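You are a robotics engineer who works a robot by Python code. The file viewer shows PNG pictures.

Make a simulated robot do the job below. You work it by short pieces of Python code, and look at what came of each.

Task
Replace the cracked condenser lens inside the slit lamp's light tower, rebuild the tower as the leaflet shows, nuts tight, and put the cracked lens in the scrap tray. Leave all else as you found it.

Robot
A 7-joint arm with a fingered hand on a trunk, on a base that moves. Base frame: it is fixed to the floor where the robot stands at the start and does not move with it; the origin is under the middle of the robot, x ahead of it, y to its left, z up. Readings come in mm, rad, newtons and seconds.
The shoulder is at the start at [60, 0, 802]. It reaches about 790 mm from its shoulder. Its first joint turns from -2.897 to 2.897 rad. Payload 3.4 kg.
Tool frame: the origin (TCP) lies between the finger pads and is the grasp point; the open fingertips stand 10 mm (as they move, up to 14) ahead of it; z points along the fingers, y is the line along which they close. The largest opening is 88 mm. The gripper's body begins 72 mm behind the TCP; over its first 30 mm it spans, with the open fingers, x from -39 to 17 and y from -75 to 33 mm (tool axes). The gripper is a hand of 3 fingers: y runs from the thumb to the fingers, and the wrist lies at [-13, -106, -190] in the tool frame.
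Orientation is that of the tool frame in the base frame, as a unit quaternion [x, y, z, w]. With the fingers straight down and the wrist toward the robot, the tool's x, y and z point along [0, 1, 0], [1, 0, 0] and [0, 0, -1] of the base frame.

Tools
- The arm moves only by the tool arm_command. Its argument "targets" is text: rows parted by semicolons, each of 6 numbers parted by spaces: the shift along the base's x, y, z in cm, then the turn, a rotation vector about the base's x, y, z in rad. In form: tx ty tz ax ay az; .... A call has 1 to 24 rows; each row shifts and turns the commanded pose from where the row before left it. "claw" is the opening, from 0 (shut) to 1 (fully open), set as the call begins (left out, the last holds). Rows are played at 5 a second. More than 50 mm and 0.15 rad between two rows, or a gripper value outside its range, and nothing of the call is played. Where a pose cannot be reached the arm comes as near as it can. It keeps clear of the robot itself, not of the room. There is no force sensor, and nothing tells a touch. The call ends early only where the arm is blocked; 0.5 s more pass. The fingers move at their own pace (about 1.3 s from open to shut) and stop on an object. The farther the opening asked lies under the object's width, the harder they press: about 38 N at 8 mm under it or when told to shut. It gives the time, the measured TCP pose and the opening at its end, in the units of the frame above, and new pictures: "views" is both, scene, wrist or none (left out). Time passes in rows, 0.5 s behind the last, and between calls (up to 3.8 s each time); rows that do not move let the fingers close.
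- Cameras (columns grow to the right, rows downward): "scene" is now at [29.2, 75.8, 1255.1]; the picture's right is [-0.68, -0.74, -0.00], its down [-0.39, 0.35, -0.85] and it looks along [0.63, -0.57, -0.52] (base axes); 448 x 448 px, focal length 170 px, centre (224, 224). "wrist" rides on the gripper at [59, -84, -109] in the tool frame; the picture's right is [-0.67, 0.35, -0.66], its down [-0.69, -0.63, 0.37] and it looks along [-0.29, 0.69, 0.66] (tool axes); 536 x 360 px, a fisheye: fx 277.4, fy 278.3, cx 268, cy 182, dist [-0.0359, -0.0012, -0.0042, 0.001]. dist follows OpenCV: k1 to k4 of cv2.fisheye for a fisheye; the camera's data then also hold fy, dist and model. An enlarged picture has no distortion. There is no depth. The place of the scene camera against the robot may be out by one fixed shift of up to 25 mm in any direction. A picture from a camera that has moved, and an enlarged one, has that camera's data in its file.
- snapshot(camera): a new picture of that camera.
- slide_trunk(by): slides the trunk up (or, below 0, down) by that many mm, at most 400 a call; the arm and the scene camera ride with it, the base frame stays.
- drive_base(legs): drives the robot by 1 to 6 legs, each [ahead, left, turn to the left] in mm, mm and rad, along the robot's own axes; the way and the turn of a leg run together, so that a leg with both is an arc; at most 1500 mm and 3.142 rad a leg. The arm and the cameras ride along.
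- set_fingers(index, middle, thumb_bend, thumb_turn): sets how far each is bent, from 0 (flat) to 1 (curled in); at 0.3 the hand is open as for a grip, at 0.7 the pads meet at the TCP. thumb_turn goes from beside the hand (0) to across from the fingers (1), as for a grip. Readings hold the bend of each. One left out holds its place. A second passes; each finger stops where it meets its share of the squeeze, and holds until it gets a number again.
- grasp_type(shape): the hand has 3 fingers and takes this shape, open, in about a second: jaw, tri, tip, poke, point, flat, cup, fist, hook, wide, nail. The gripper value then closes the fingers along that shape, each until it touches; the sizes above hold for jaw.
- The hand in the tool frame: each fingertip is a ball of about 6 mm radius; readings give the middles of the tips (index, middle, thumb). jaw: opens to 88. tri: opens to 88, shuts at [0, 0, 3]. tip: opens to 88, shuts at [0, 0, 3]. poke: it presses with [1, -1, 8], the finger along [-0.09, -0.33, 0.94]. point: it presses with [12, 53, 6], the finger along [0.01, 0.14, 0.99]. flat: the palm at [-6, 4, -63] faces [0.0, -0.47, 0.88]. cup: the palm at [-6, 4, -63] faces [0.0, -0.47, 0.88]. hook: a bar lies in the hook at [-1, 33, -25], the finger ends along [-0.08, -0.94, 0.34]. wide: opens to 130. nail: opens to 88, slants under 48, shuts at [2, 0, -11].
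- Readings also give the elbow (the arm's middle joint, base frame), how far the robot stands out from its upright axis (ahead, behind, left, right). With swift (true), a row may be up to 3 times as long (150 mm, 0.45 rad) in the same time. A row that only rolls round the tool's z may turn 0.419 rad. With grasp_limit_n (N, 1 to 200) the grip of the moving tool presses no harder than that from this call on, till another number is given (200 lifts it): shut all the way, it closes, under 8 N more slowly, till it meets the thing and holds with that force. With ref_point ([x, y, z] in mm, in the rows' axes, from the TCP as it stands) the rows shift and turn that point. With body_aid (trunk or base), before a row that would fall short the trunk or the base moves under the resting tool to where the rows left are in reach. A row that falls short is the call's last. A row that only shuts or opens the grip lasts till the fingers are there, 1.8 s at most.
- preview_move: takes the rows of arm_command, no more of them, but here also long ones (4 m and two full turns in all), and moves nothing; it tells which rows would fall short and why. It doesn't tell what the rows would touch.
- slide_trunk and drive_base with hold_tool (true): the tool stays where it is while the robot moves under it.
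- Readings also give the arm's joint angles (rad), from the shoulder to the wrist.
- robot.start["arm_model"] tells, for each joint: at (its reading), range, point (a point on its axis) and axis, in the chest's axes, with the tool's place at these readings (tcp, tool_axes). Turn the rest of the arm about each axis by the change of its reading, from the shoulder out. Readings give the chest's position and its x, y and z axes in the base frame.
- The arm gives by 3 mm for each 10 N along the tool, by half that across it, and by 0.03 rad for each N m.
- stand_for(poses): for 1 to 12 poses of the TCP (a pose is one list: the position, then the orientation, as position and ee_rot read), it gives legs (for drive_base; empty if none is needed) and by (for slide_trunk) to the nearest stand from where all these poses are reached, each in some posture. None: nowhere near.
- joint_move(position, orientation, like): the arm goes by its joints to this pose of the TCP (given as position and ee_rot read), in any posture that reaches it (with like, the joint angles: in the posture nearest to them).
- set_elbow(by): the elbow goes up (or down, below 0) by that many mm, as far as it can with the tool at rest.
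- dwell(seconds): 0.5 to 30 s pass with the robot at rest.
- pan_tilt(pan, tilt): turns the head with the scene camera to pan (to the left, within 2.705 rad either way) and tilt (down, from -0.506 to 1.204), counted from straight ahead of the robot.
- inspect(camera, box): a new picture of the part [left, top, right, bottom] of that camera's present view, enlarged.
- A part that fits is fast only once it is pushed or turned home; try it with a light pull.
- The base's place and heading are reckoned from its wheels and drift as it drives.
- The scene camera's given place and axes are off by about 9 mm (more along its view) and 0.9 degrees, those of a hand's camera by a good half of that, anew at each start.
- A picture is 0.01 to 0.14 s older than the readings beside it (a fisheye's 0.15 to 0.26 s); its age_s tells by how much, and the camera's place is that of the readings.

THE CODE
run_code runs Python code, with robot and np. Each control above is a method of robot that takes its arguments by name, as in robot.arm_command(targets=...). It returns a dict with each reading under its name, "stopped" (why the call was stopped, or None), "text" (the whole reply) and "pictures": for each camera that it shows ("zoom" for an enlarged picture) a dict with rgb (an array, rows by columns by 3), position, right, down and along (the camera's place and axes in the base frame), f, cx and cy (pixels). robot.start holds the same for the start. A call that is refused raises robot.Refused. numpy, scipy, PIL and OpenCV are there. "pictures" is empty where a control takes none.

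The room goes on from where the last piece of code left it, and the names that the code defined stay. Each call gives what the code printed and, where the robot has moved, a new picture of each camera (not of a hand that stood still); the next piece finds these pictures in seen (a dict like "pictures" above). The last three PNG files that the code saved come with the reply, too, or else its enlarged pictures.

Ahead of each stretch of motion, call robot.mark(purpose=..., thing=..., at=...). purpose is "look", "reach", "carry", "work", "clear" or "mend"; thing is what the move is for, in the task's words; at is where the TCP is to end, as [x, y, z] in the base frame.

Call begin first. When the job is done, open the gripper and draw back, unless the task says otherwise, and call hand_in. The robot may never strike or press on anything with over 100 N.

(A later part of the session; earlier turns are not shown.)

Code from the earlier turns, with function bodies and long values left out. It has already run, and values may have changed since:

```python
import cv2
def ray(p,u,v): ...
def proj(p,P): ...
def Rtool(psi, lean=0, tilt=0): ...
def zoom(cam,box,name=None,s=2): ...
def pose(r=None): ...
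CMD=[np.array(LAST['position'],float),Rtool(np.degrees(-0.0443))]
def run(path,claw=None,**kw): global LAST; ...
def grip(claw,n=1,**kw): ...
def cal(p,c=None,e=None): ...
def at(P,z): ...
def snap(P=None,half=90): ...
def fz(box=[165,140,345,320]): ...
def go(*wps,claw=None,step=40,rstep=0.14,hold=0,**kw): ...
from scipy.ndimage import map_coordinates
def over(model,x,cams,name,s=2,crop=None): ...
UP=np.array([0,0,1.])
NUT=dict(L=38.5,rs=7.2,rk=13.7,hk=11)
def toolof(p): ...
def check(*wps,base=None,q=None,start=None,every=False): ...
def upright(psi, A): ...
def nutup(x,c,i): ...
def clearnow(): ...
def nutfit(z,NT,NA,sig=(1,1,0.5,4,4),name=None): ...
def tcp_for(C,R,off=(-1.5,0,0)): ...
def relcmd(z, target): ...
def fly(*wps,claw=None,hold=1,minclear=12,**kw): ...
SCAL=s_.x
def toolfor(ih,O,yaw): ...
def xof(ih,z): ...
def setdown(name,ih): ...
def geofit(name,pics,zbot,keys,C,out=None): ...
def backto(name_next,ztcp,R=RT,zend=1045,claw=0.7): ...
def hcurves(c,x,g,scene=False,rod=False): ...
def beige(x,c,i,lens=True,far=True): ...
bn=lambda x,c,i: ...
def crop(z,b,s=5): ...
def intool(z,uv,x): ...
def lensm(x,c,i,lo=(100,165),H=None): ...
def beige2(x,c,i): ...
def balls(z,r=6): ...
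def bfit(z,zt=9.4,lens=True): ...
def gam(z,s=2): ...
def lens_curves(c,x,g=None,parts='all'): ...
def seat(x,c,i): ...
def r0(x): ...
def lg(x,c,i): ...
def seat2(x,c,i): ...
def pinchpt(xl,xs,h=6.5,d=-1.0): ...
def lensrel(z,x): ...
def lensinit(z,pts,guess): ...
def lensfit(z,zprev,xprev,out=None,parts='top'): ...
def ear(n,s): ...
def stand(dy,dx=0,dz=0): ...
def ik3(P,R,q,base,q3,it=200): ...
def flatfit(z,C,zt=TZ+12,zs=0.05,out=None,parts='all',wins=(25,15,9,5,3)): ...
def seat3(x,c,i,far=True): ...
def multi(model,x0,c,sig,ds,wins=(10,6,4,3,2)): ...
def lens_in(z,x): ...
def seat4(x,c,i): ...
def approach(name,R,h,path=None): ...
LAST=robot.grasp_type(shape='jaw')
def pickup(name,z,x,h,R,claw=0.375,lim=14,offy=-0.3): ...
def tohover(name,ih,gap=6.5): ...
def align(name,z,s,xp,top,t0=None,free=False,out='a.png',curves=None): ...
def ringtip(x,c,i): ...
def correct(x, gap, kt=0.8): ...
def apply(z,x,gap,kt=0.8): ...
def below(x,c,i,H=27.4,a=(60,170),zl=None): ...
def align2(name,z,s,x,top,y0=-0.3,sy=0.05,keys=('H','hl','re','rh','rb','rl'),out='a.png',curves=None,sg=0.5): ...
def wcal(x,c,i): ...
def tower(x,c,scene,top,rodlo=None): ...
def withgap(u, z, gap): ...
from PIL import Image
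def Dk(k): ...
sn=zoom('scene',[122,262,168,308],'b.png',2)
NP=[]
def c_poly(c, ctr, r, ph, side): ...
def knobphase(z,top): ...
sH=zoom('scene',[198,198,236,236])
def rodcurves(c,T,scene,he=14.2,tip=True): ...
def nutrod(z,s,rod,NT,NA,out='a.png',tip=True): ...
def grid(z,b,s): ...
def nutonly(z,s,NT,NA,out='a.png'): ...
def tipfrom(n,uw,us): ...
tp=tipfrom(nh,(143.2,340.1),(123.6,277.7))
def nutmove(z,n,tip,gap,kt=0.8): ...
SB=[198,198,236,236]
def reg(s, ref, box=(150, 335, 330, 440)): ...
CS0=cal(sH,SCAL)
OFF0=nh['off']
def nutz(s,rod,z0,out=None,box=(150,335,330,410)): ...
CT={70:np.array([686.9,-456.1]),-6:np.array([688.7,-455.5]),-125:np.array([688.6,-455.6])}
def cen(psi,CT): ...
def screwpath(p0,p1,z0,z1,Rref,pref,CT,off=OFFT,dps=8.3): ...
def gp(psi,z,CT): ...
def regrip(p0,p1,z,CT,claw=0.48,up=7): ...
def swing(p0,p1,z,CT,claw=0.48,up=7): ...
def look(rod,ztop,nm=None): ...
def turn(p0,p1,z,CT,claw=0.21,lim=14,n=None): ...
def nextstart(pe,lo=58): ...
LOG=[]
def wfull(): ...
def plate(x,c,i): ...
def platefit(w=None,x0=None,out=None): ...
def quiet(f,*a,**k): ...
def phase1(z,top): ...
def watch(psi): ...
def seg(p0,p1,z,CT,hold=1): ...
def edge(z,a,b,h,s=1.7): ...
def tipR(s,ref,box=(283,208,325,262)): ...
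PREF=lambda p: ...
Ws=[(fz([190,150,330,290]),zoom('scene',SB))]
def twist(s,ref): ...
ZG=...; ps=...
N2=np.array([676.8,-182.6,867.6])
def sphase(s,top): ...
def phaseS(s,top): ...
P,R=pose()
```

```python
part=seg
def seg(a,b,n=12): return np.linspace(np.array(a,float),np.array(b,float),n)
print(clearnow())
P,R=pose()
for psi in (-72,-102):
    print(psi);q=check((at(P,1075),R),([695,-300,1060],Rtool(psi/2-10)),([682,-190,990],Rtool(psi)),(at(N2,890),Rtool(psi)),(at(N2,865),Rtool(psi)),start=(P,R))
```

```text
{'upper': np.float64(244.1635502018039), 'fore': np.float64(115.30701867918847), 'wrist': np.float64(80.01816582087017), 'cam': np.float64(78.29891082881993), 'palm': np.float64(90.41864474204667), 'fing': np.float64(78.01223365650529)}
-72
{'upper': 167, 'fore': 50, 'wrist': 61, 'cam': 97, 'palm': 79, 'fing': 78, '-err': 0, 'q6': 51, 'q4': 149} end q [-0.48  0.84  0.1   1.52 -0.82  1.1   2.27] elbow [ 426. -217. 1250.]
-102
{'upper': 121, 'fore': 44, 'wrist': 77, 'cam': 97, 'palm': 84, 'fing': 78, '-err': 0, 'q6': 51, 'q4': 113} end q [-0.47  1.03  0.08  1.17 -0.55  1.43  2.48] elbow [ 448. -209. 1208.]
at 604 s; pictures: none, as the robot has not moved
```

```python
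robot.mark(purpose='clear',thing='left nut',at=[689,-454,1075])
grip(0.5,n=2)
CMD[0]=CMD[0]+[1.0,0.5,4.3]; ZL=ZG+4.3; CTL={k:v-0 for k,v in CT.items()}
Rg=Rtool(-72); G=tcp_for(N2,Rg,(-1.7,0,-2.5))
robot.mark(purpose='reach',thing='right nut on its peg',at=[float(v) for v in G.round(1)])
fly((at(CMD[0],1085),CMD[1]),([695,-300,1065],Rtool(-46)),([682,-190,990],Rg),(at(G,888),Rg),rad=40)
print({k:round(v) for k,v in clearnow().items()})
zN=snap(N2,80)
x=multi(nutup,N2,cal(zN),[3,3,0.5],[(a,b) for a in(-2,0,2) for b in(-2,0,2)])
over(nutup,x,[cal(zN)],'a.png',1.5); P,R=toolof(zN); print('in tool',(R.T@(x-P)).round(2), LAST['fingertips'],'flats',(knobphase(zN,x)+15)%30)
```

```text
t 605.1 pos [ 688.4 -453.5 1053.5] psi -11.6 err [0.1 0.8 5.2] [ 0.23 -0.11  0.39] w 43.3 q [ 0.45  0.19  0.15  1.84  0.15  0.47 -0.26] elb [308.1, -349.3, 1353.0] chest z 1101.5  
path 13 {'upper': 178, 'fore': 58, 'wrist': 62, 'cam': 97, 'palm': 80, 'fing': 78, 'reach': 100}
t 608.6 pos [ 676.9 -181.   888.1] psi -71.5 err [-1.5  1.1  0.1] [ 0.13 -0.1   0.53] w 43.2 q [-0.45  0.78  0.14  1.53 -0.83  1.14  2.24] elb [418.9, -228.5, 1262.2] chest z 1101.3  
{'upper': 179, 'fore': 58, 'wrist': 99, 'cam': 196, 'palm': 119, 'fing': 152}
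score 23.1 [ 678.18 -182.11  867.49]
vertex azimuth 2.7 amp 0.17
vertex azimuth 3.6 amp 0.12
in tool [ 1.13  2.03 20.6 ] [[5.2, 28.3, 2.9], [-8.8, 28.3, 3.7], [0.7, -27.2, 2.2]] flats 18.069267657354587
at 609 s; pictures: scene, wrist, a.png
```

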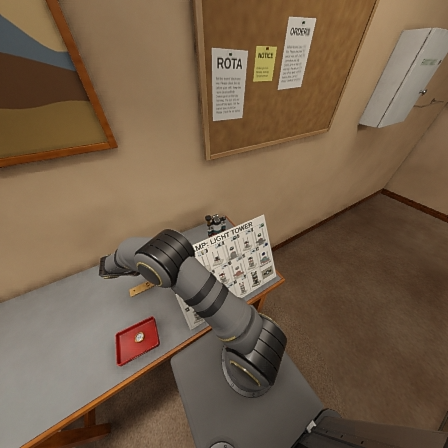

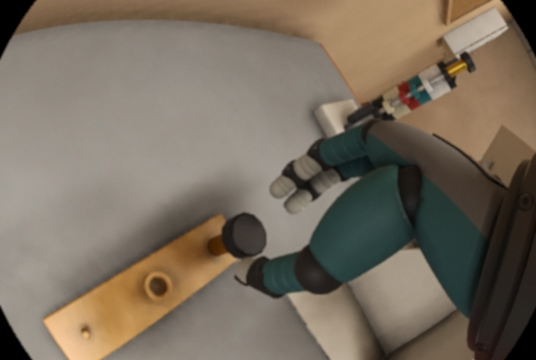

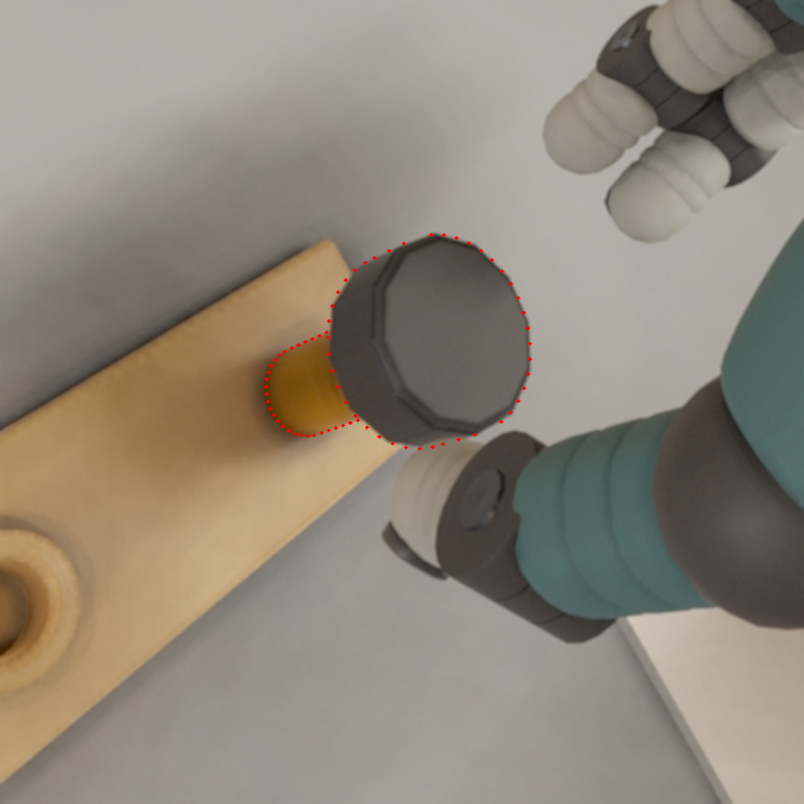

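```python
top=x.copy(); G=tcp_for(top,Rg,(-2.2,0.2,-2.5)); Gc=relcmd(zN,G); print(G,Gc)
go((at(Gc,879),Rg),(Gc,Rg),hold=1)
zN2=snap(top,80); P,R=toolof(zN2)
nt,na=nutfit(zN2,R.T@(top-P),R.T@UP,name='a.png')
```

```text
[ 680.21357325 -181.23999971  864.98705585] [ 682.16343473 -182.79207789  864.90193319]
t 609.5 pos [ 681.3 -182.3  865.9] psi -71.6 err [-0.9  0.5  1. ] [ 0.13 -0.1   0.42] w 43.2 q [-0.46  0.85  0.13  1.5  -0.84  1.11  2.26] elb [427.2, -219.8, 1247.0] chest z 1101.4  
score 17.7 top [-2.43 -1.75 -0.97] axis [-0.019  0.    -1.   ] bottom [-1.71 -1.75 37.53]
at 610 s; pictures: scene, wrist, a.png
```

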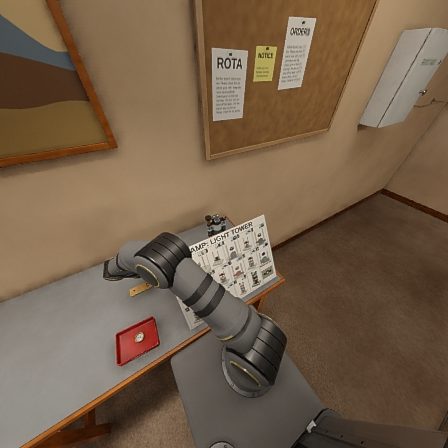

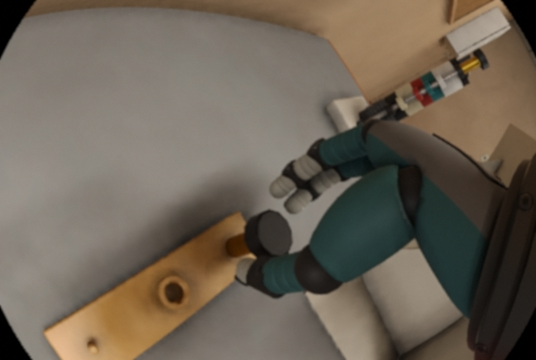

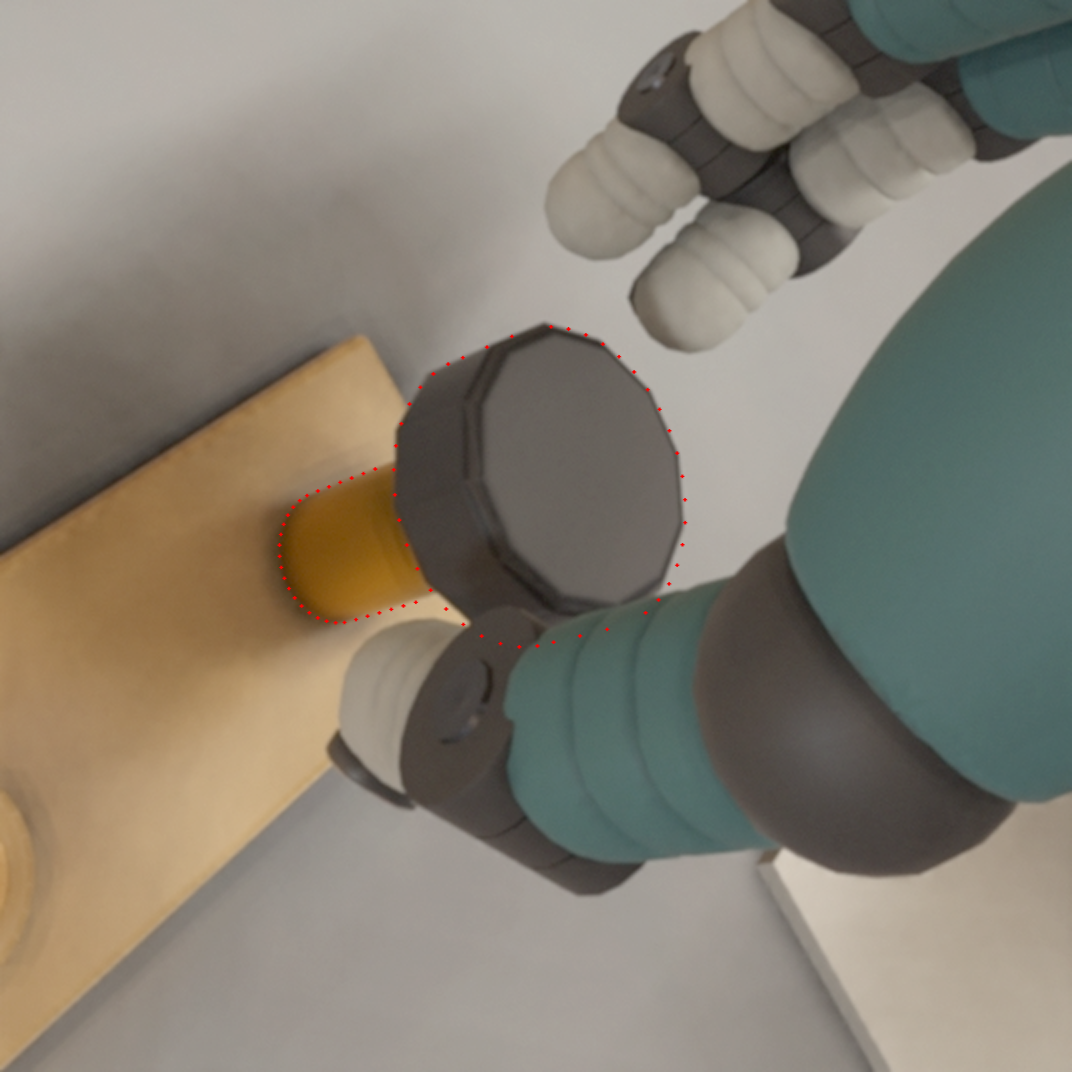

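```python
Pc=CMD[0]+CMD[1]@[-1.2,-0.9,1.6]
run([(Pc,CMD[1].copy())]*4,0.2,grasp_limit_n=14); print(LAST['fingertips'])
robot.mark(purpose='carry',thing='right nut to the right rod',at=[682,-533,1058])
P0=CMD[0].copy()
go((P0+[0,0,6],CMD[1],5),(P0+[0,0,36],CMD[1],10),hold=1)
zN3=snap(CMD[0]-[0,0,10],80)
NT,NA=nutfit(zN3,np.array([-1.5,0,-3]),np.array([0,0,-1.]),name='a.png');print(LAST['fingertips'])
ROD2=tp+np.array([-5.9,-76.4,0]); NB=NT-NUT['L']*NA
Ra=upright(70,NA); H2=tcp_for(ROD2+[0,0,6],Ra,NB); print(H2)
WP=[([684,-200,1030],Rtool(-55)),([690,-340,1125],Rtool(5)),([686,-470,1125],Rtool(55)),(at(H2,1115),Ra),(H2,Ra)]
q=check(*WP)
q2=check((at(H2,1054),Rtool(85)),(at(H2,1054),Rtool(-25)),(at(H2,1054),Rtool(-125)),q=q,start=(H2,Ra),every=False)
q3=check((at(H2,1054),Rtool(85)),q=q,start=(H2,Ra))
```

```text
t 610.9 pos [ 680.4 -183.   865.3] psi -71.5 err [-0.3 -0.7  2. ] [ 0.13 -0.1   0.53] w 21.7 q [-0.46  0.85  0.13  1.5  -0.84  1.11  2.27] elb [427.2, -219.8, 1247.0] chest z 1101.4  
[[6.1, 15.7, 3.6], [-8.9, 17.8, 3.3], [1.1, -16.8, 2.1]]
t 612.9 pos [ 680.9 -181.7  900.1] psi -71.5 err [0.2 0.6 0.8] [ 0.13 -0.1   0.53] w 21.4 q [-0.45  0.77  0.14  1.52 -0.81  1.16  2.22] elb [420.4, -228.6, 1264.5] chest z 1101.3  
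score 16.5 top [-2.91 -0.86 -3.12] axis [-0.038 -0.007 -0.999] bottom [-1.44 -0.58 35.35]
[[4.6, 14.4, 3.1], [-8.6, 16.6, 4.2], [-0.7, -17.3, 2.1]]
[ 678.57070474 -531.32681487 1073.29071127]
{'upper': 173, 'fore': 70, 'wrist': 64, 'cam': 89, 'palm': 82, 'fing': 67, '-err': 0, 'q6': 61, 'q4': 65} end q [ 0.66  0.81  0.1   0.84  0.55  1.64 -1.87] elbow [ 396. -446. 1256.]
{'upper': 107, 'fore': 80, 'wrist': 76, 'cam': 66, 'palm': 87, 'fing': 71, '-err': 0, 'q6': 49, 'q4': 37} end q [-0.21  0.88 -0.82  1.02 -0.04  1.54  1.71] elbow [ 448. -301. 1250.]
{'upper': 107, 'fore': 80, 'wrist': 122, 'cam': 85, 'palm': 118, 'fing': 106, '-err': 0, 'q6': 172, 'q4': 37} end q [ 0.61  1.12  0.12  0.37  0.49  1.94 -1.95] elbow [ 432. -460. 1185.]
at 613 s; pictures: scene, wrist, a.png
```

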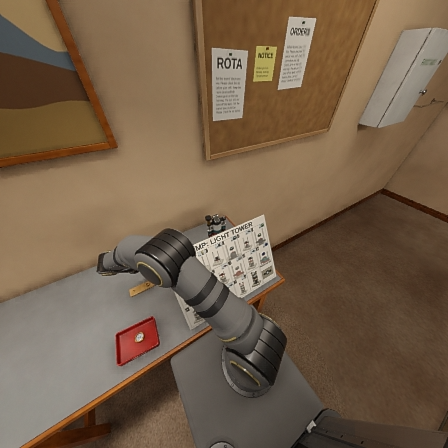

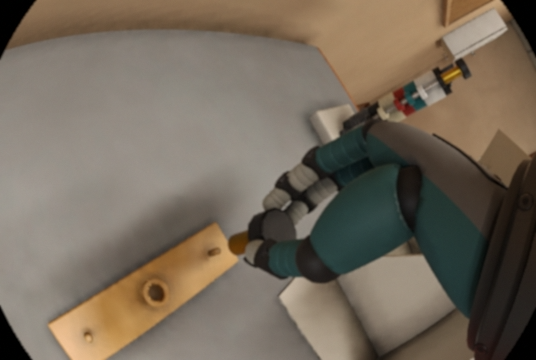

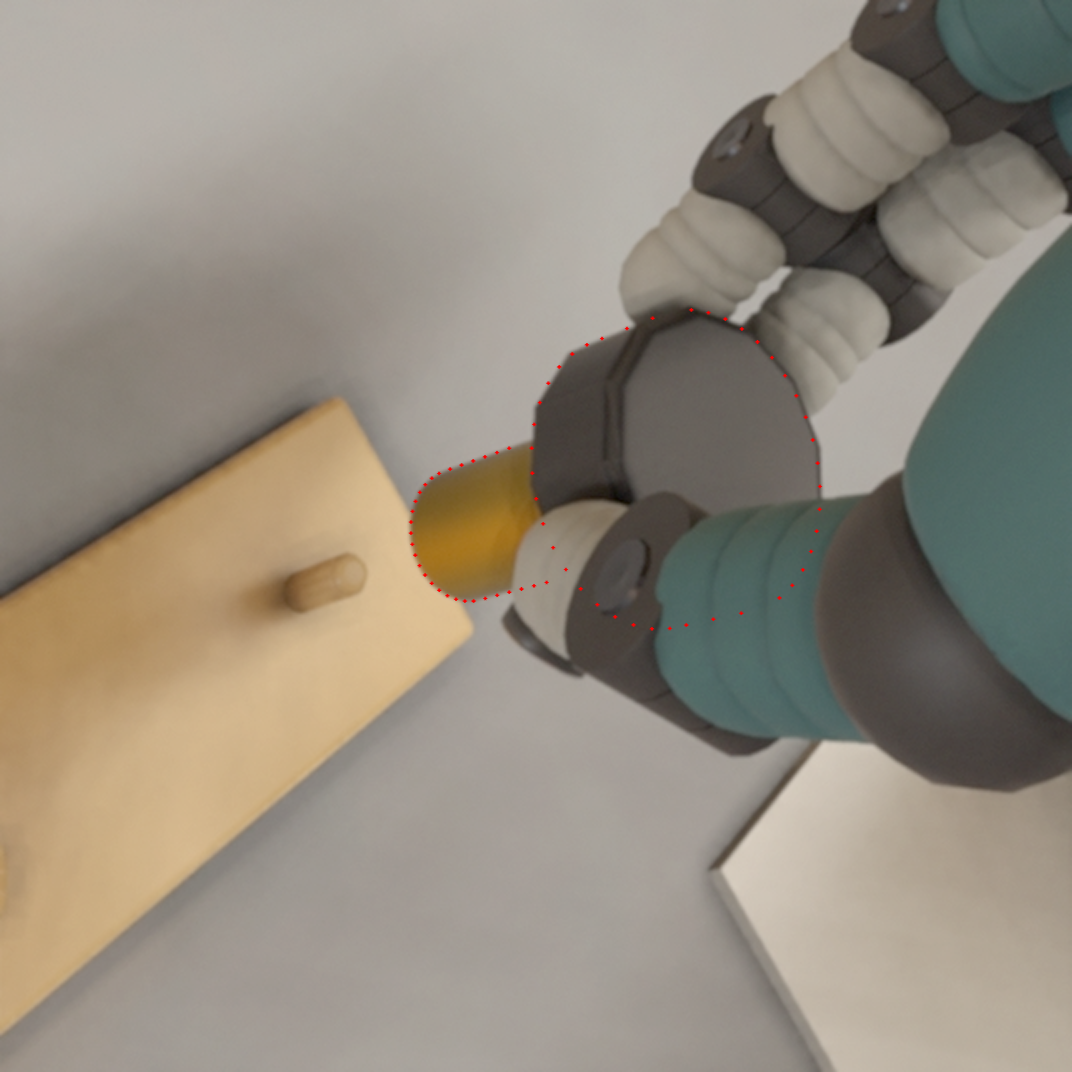

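```python
Ra=upright(58,NA); H2=tcp_for(ROD2+[0.6,0.3,6],Ra,NB); print(H2)
WP=[([684,-200,1030],Rtool(-55)),([690,-340,1122],Rtool(0)),([686,-470,1120],Rtool(45)),(at(H2,1110),Ra),(H2,Ra)]
fly(*WP,rad=50,rstep=0.145)
SB2=[202,196,240,234]
zH=fz([190,150,330,290]); sR=zoom('scene',SB)
Image.fromarray(np.hstack([crop(zH,(0,0,536,536),1.5),cv2.resize(crop(sR,(0,0,448,448),2),(804,804))])).save('c.png')
print(LAST['fingertips'])
```

```text
[ 679.58408516 -530.58069498 1073.29071127]
path 19 {'upper': 199, 'fore': 71, 'wrist': 63, 'cam': 85, 'palm': 81, 'fing': 68, 'reach': 100}
t 618.0 pos [ 677.3 -530.4 1073.8] psi 58.2 err [-2.3  0.2  0.5] [-0.15 -0.4   0.21] w 21.4 q [ 0.7   0.68  0.13  1.06  0.56  1.44 -1.75] elb [376.9, -438.5, 1284.8] chest z 1102.5  
[[5.9, 14.1, 3.2], [-8.9, 18.0, 4.3], [-0.7, -17.3, 2.1]]
at 618 s; pictures: scene, wrist, c.png
```

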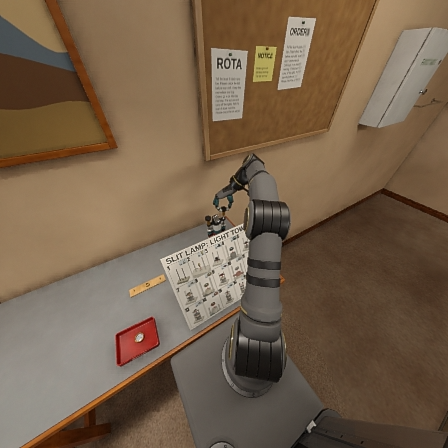

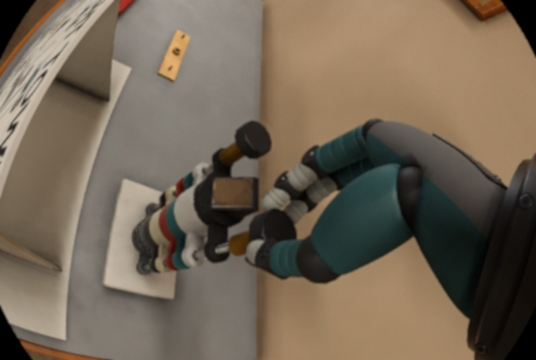

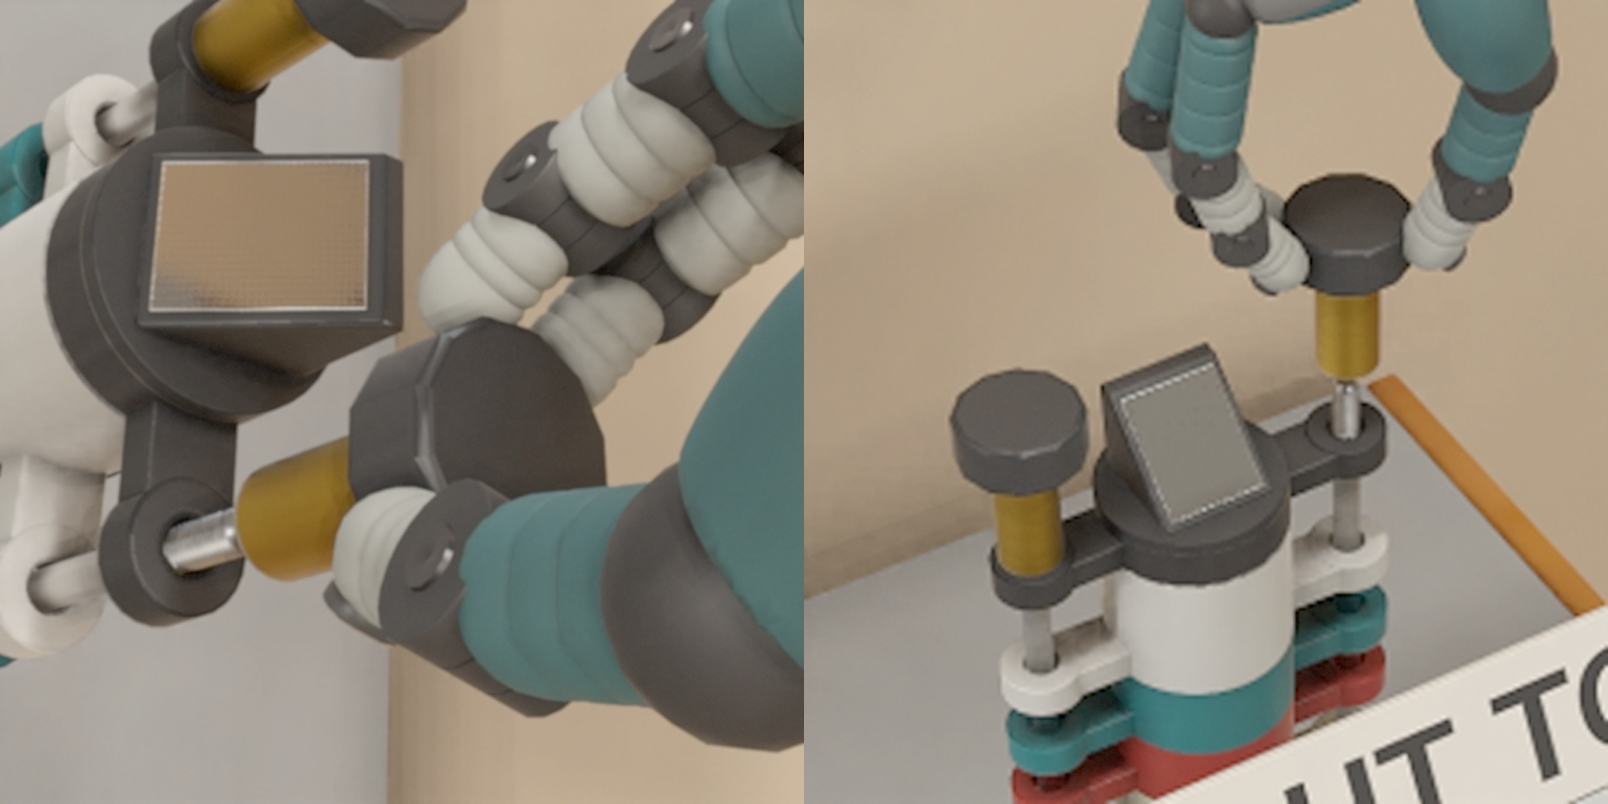

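```python
nr=nutonly(zH,sR,np.array([-2.6,-0.5,-2.8]),NA)
Image.fromarray(np.hstack([grid(zH,(90,300,190,400),8),grid(sR,(264,180,344,260),10)])).save('b.png')
print(nr['B'],nr['a'],proj(nr['cw'],nr['B']),proj(nr['cs'],nr['B']+nr['off']))
```

```text
fit [-3.25 -0.98 -3.56 -0.01  0.48 -1.38  0.49] sd [0.1  0.18 0.2  0.22 0.23 0.16 0.11] rms 0.62 n 120
[ 680.19333397 -531.83755096 1039.39188242] [-0.00014989  0.00477958  0.99998857] [[190.42029313 347.20210094]] [[303.20575064 198.31941776]]
at 618 s; pictures: a.png, b.png
```

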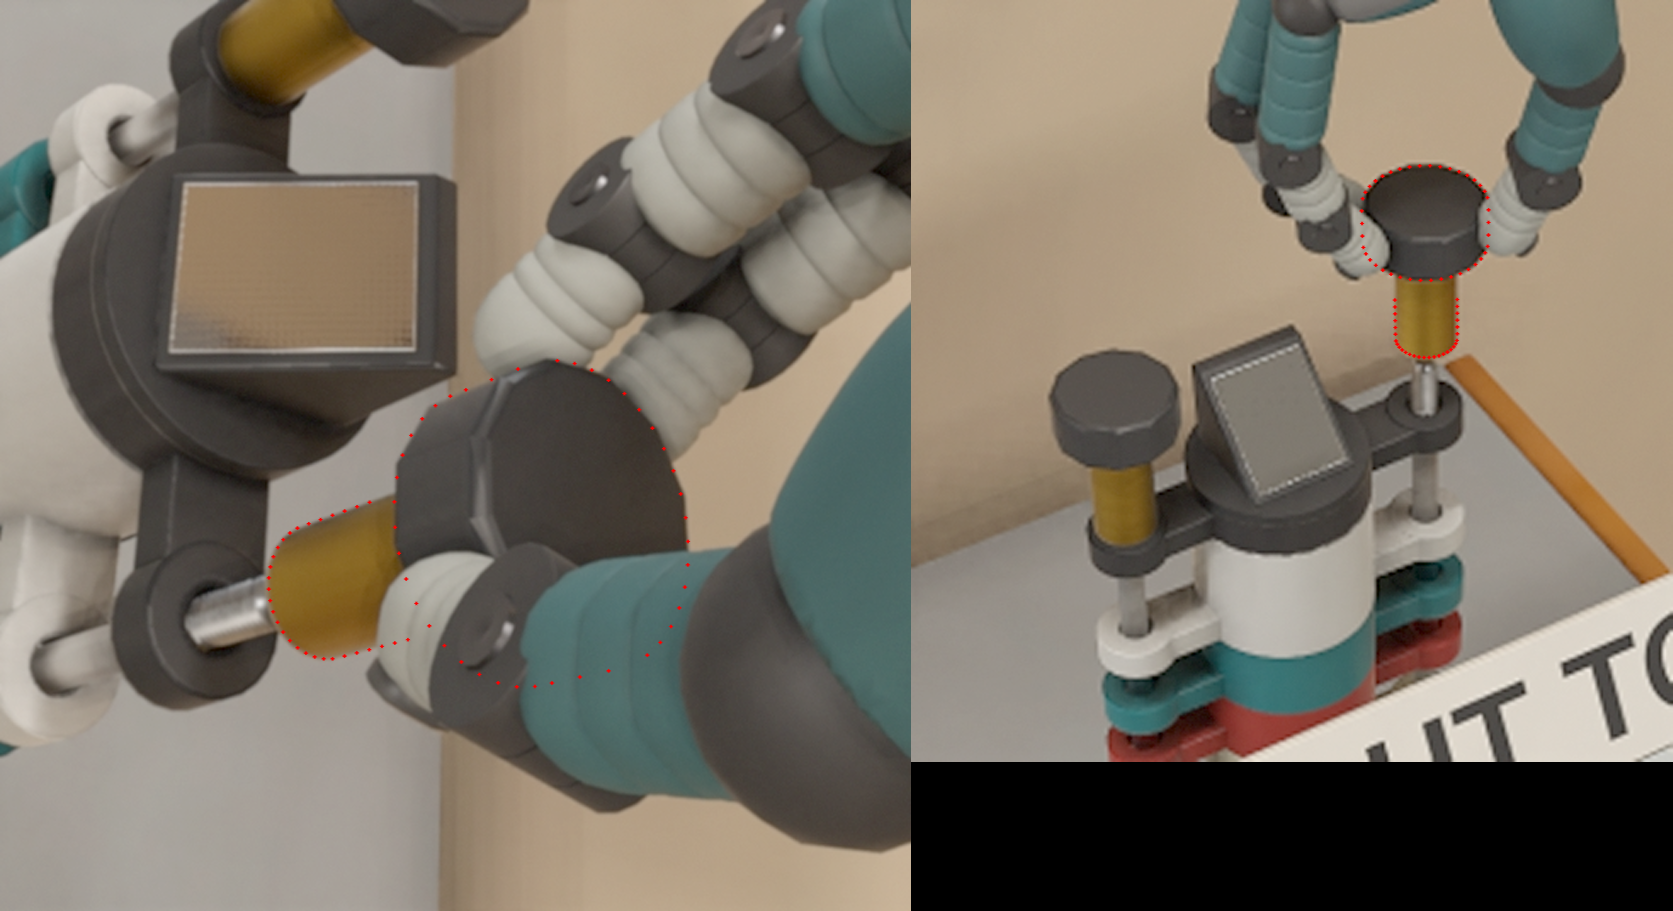

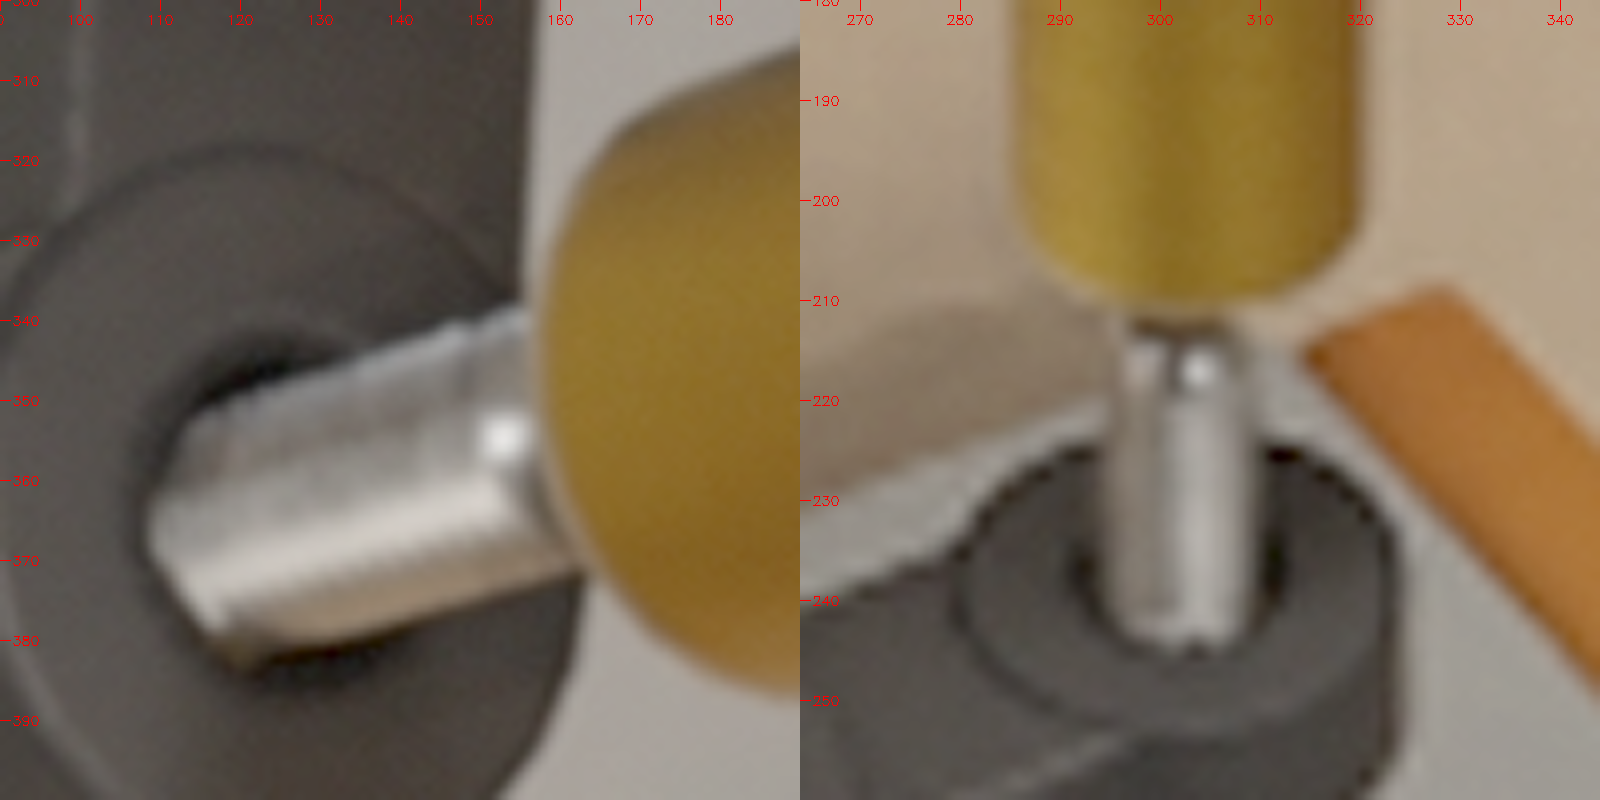

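```python
tpR=tipfrom(nr,(168,351.5),(301.8,211.7))
Pc,Rc=nutmove(zH,nr,tpR,0)
assert np.hypot(*(nr['B']-tpR)[:2])<2.5
run([(Pc+[0,0,k],Rc) for k in (4,2,0,-2,-4.5,-7,-9.3,-9.3)])
zH3=fz([190,150,330,290]); sR3=zoom('scene',SB)
nr3=nutonly(zH3,sR3,nr['nt'],nr['na'])
print(nr3['B'],nr3['a'],LAST['fingertips'])
print('right tip in the head-picture frame',proj(CS0,tp+OFF0+[-5.9,-76.4,0]),reg(sR,sH,(150,335,330,410)))
```

```text
tip [ 680.39 -531.35 1032.65] res [ 0.07 -0.01  0.05  0.07] bottom-tip [-0.19 -0.49  6.74] axis [-0.     0.005  1.   ]
shift [ 0.2   0.35 -6.73]
t 619.8 pos [ 679.  -530.8 1058.9] psi 58.3 err [-0.8 -0.6  1.6] [-0.23 -0.33  0.32] w 21.4 q [ 0.7   0.7   0.13  1.09  0.57  1.41 -1.78] elb [377.1, -439.9, 1283.2] chest z 1102.5  
fit [-2.83 -1.87 -4.17  1.15 -0.72 -3.16  1.51] sd [0.1  0.18 0.2  0.23 0.23 0.16 0.11] rms 0.78 n 120
[ 680.20518261 -533.07939127 1024.29457899] [ 0.01145826 -0.00720165  0.99990842] [[5.2, 14.7, 3.2], [-8.8, 16.7, 3.1], [1.0, -16.5, 1.5]]
right tip in the head-picture frame [[304.54433129 210.35604508]] (array([-0.0092461 ,  0.66814697], dtype=float32), 0.997276231117764)
at 620 s; pictures: scene, wrist, a.png
```

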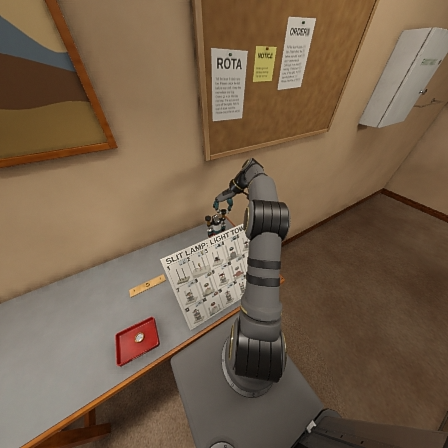

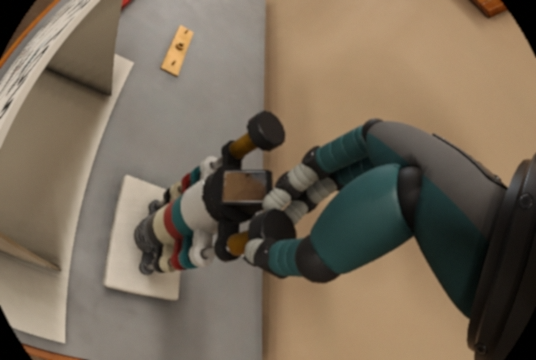

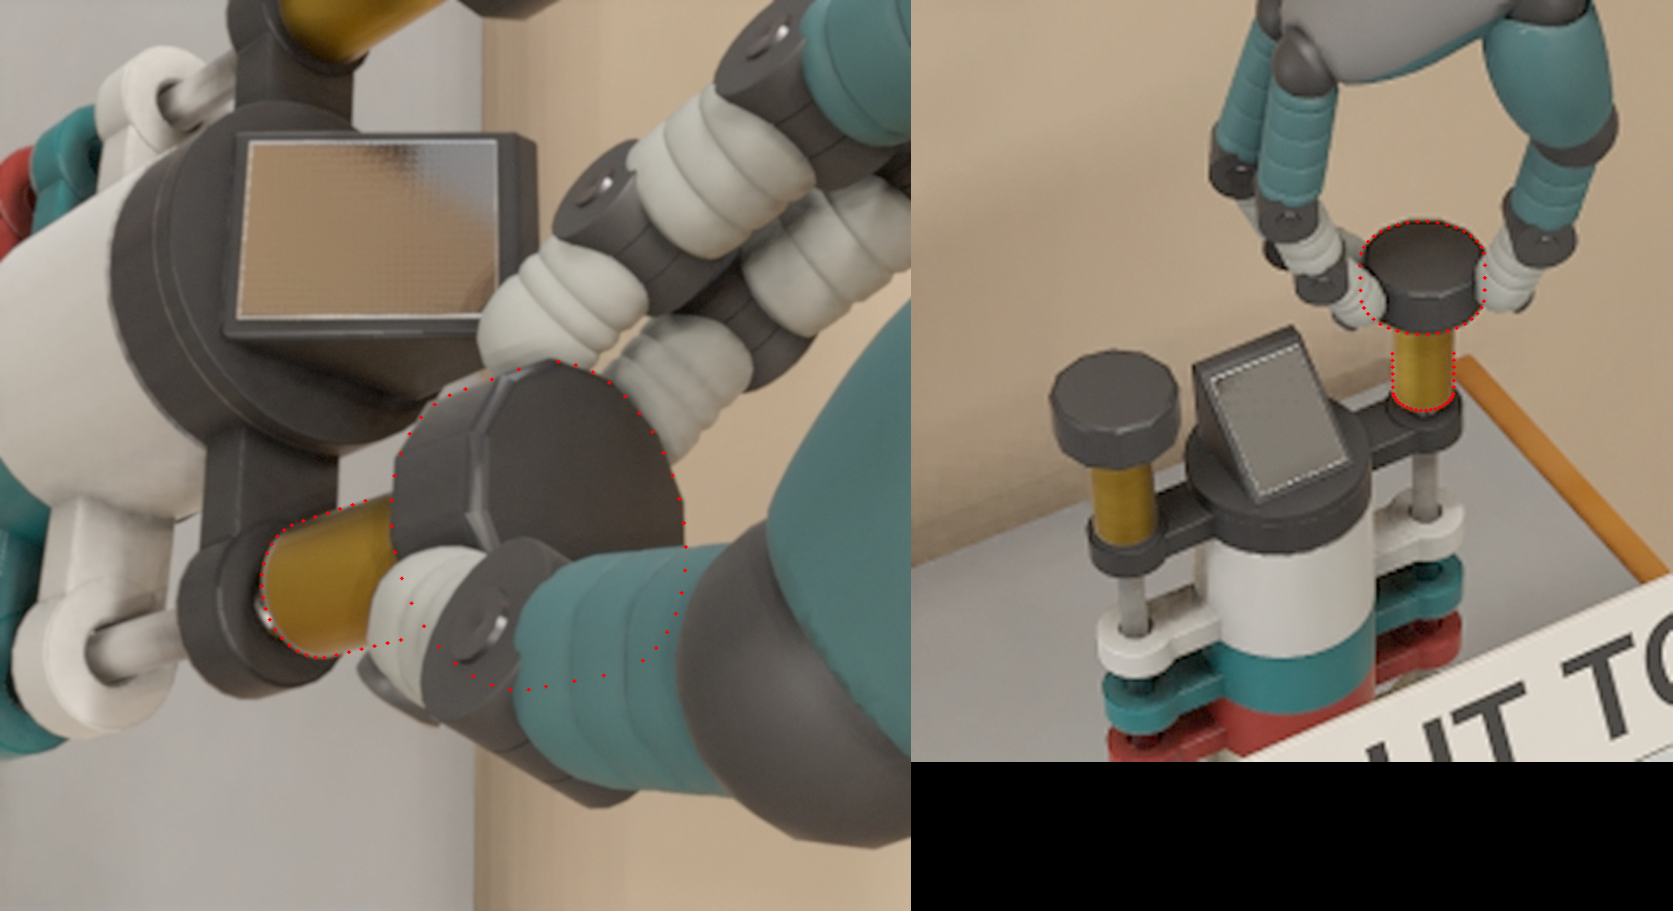

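```python
o,d=ray(CS0,301.8,211.05); tR=o+d*((tp[2]+OFF0[2]-o[2])/d[2])-OFF0; print(tR,np.linalg.norm(tR-tp))
xr=nutz(sR3,tR,1061,'a.png'); xl=nutz(sR3,tp,1056.5)
print(CMD[0]+CMD[1]@np.array([-2.8,-0.4,2.5]))
```

```text
[ 681.15372631 -531.97576052 1032.02744809] 75.51683203699788
score 22.6 [ 681.12 -531.89 1062.02    1.58   -1.61]
tower shift px [-0.09  0.72] 0.997 top z 1062.02 bottom above tip -8.5
score 24.9 [ 686.69 -456.65 1056.58    1.93   -1.14]
tower shift px [-0.09  0.72] 0.997 top z 1056.58 bottom above tip -13.94
[ 682.01364183 -532.10646718 1054.86116012]
at 620 s; pictures: a.png
```

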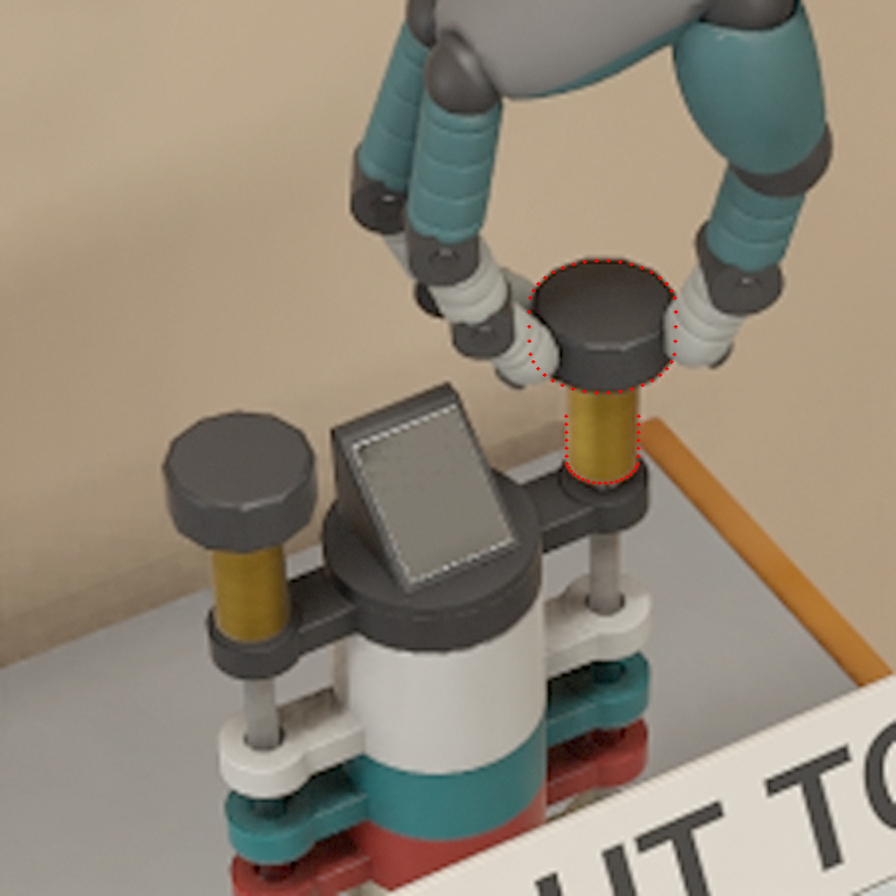

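```python
robot.mark(purpose='work',thing='right nut: screw it on',at=[682,-532,1055])
R58=CMD[1].copy(); OF2=np.array([-2.6,-0.4,2.5]); C58=CMD[0]+R58@OF2
CR={58:np.array([682.0,-532.1]),-6:np.array([683.2,-531.0]),-125:np.array([684.2,-531.6]),70:np.array([681.8,-532.4])}
run([(CMD[0]+[0,0,-1.2],R58),(CMD[0]+[0,0,-2.2],R58),(CMD[0]+[0,0,-2.2],R58)])
sR4=zoom('scene',SB); xr=nutz(sR4,tR,1060.5)
zc=C58[2]-2.4
p=screwpath(58,-122,zc,zc-0.8,R58,58,CR,OF2,8.4); print(len(p)); run(p+[p[-1]])
zE=fz([190,150,330,290]); print(LAST['fingertips']); nt,na=nutfit(zE,nr3['nt'],nr3['na'],name='b.png')
```

```text
t 620.6 pos [ 680.6 -529.9 1055.5] psi 58.2 err [0.8 0.3 0.4] [-0.48 -0.38  0.17] w 21.3 q [ 0.7   0.7   0.13  1.1   0.57  1.4  -1.78] elb [377.1, -439.9, 1283.2] chest z 1102.5  
score 22.5 [ 681.12 -531.88 1060.37    2.47   -1.01]
tower shift px [0.03 0.89] 0.997 top z 1060.37 bottom above tip -10.15
23
t 625.7 pos [ 687.6 -535.4 1055.8] psi -121.6 err [ 1.4 -2.   1.7] [-0.59 -0.04  0.44] w 20.7 q [-0.16  0.91 -0.78  0.93 -0.06  1.57  1.66] elb [452.7, -311.1, 1243.7] chest z 1103.0  
[[5.2, 14.7, 3.2], [-9.0, 18.0, 3.2], [0.8, -16.1, 2.1]]
score 16.0 top [-2.24 -2.01 -5.05] axis [-0.061  0.004 -0.998] bottom [ 0.11 -2.18 33.38]
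at 626 s; pictures: scene, wrist, b.png
```

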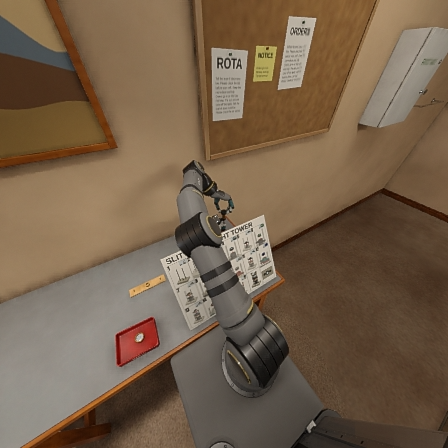

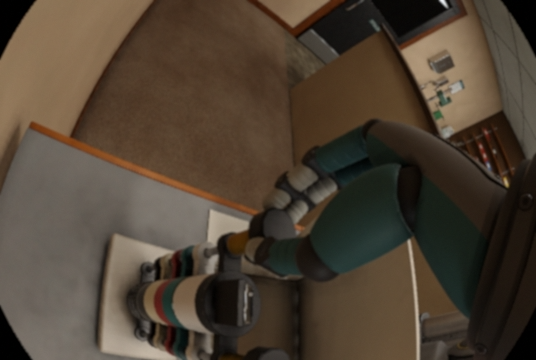

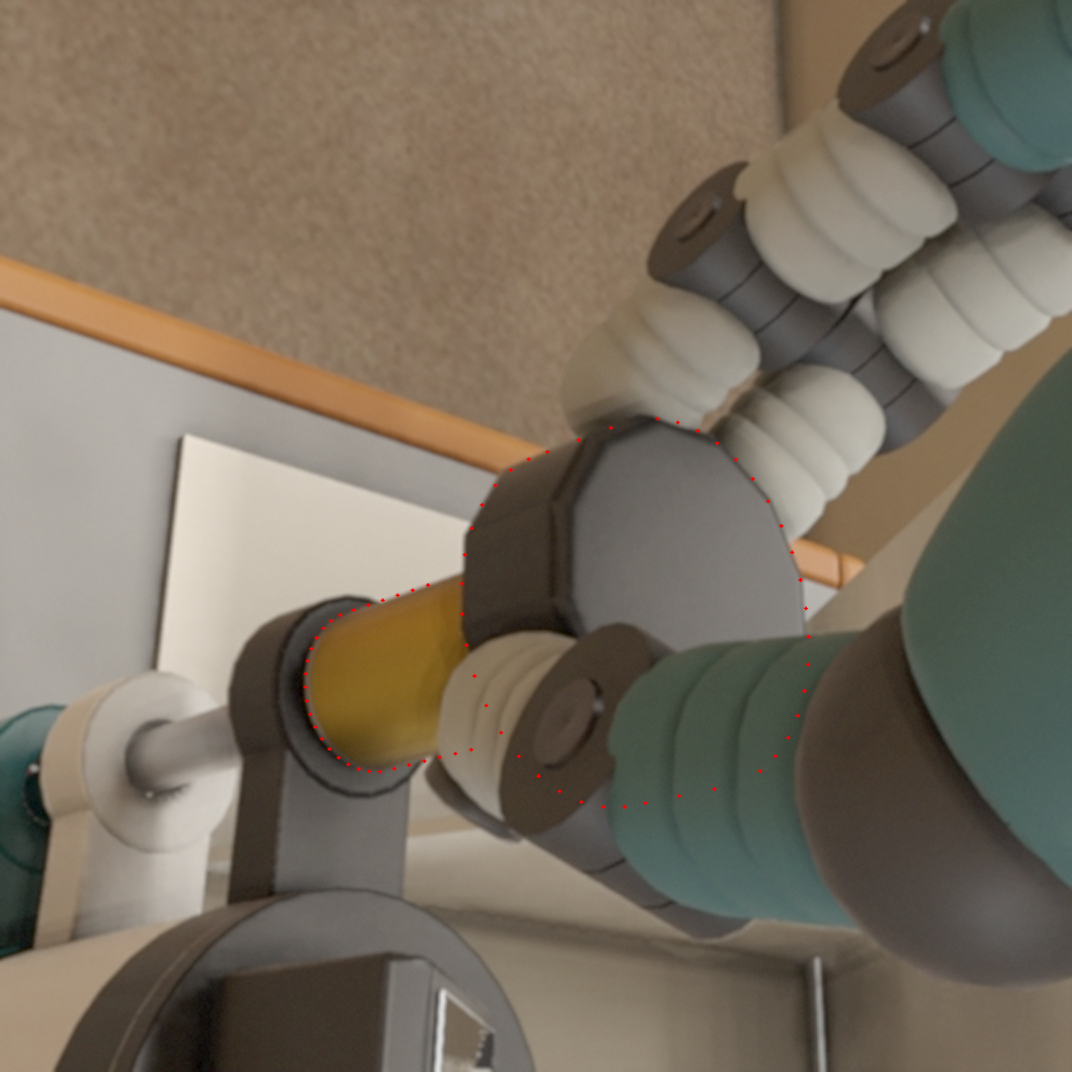

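```python
print({k:round(v) for k,v in clearnow().items()})
CR[-125]=np.array([684.6,-532.0])
ZR=CMD[0][2]+1.0; print(ZR)
swing(-122,60,ZR,CR); LR=[look(tR,1059.9,True)]
```

```text
{'upper': 142, 'fore': 116, 'wrist': 135, 'cam': 236, 'palm': 109, 'fing': 102}
1055.0572747541144
t 629.3 pos [ 679.8 -530.9 1055.2] psi 60.2 err [-0.8  0.1  0.1] [-0.22  0.06  0.2 ] w 41.2 q [ 0.67  0.76  0.1   0.99  0.57  1.49 -1.76] elb [387.9, -442.2, 1268.2] chest z 1101.5  
score 18.6 top [-1.24 -2.16 -3.61] axis [-0.02   0.012 -1.   ] bottom [-0.48 -2.61 34.88]
score 24.6 [ 681.05 -532.05 1059.95    2.39   -1.38]
tower shift px [-0.15 -0.14] 0.998 top z 1059.95 bottom above tip -10.57
vertex azimuth 11.5 amp 0.14
vertex azimuth 2.6 amp 0.15
flats 21.7
at 629 s; pictures: scene, wrist, b.png, a.png
```

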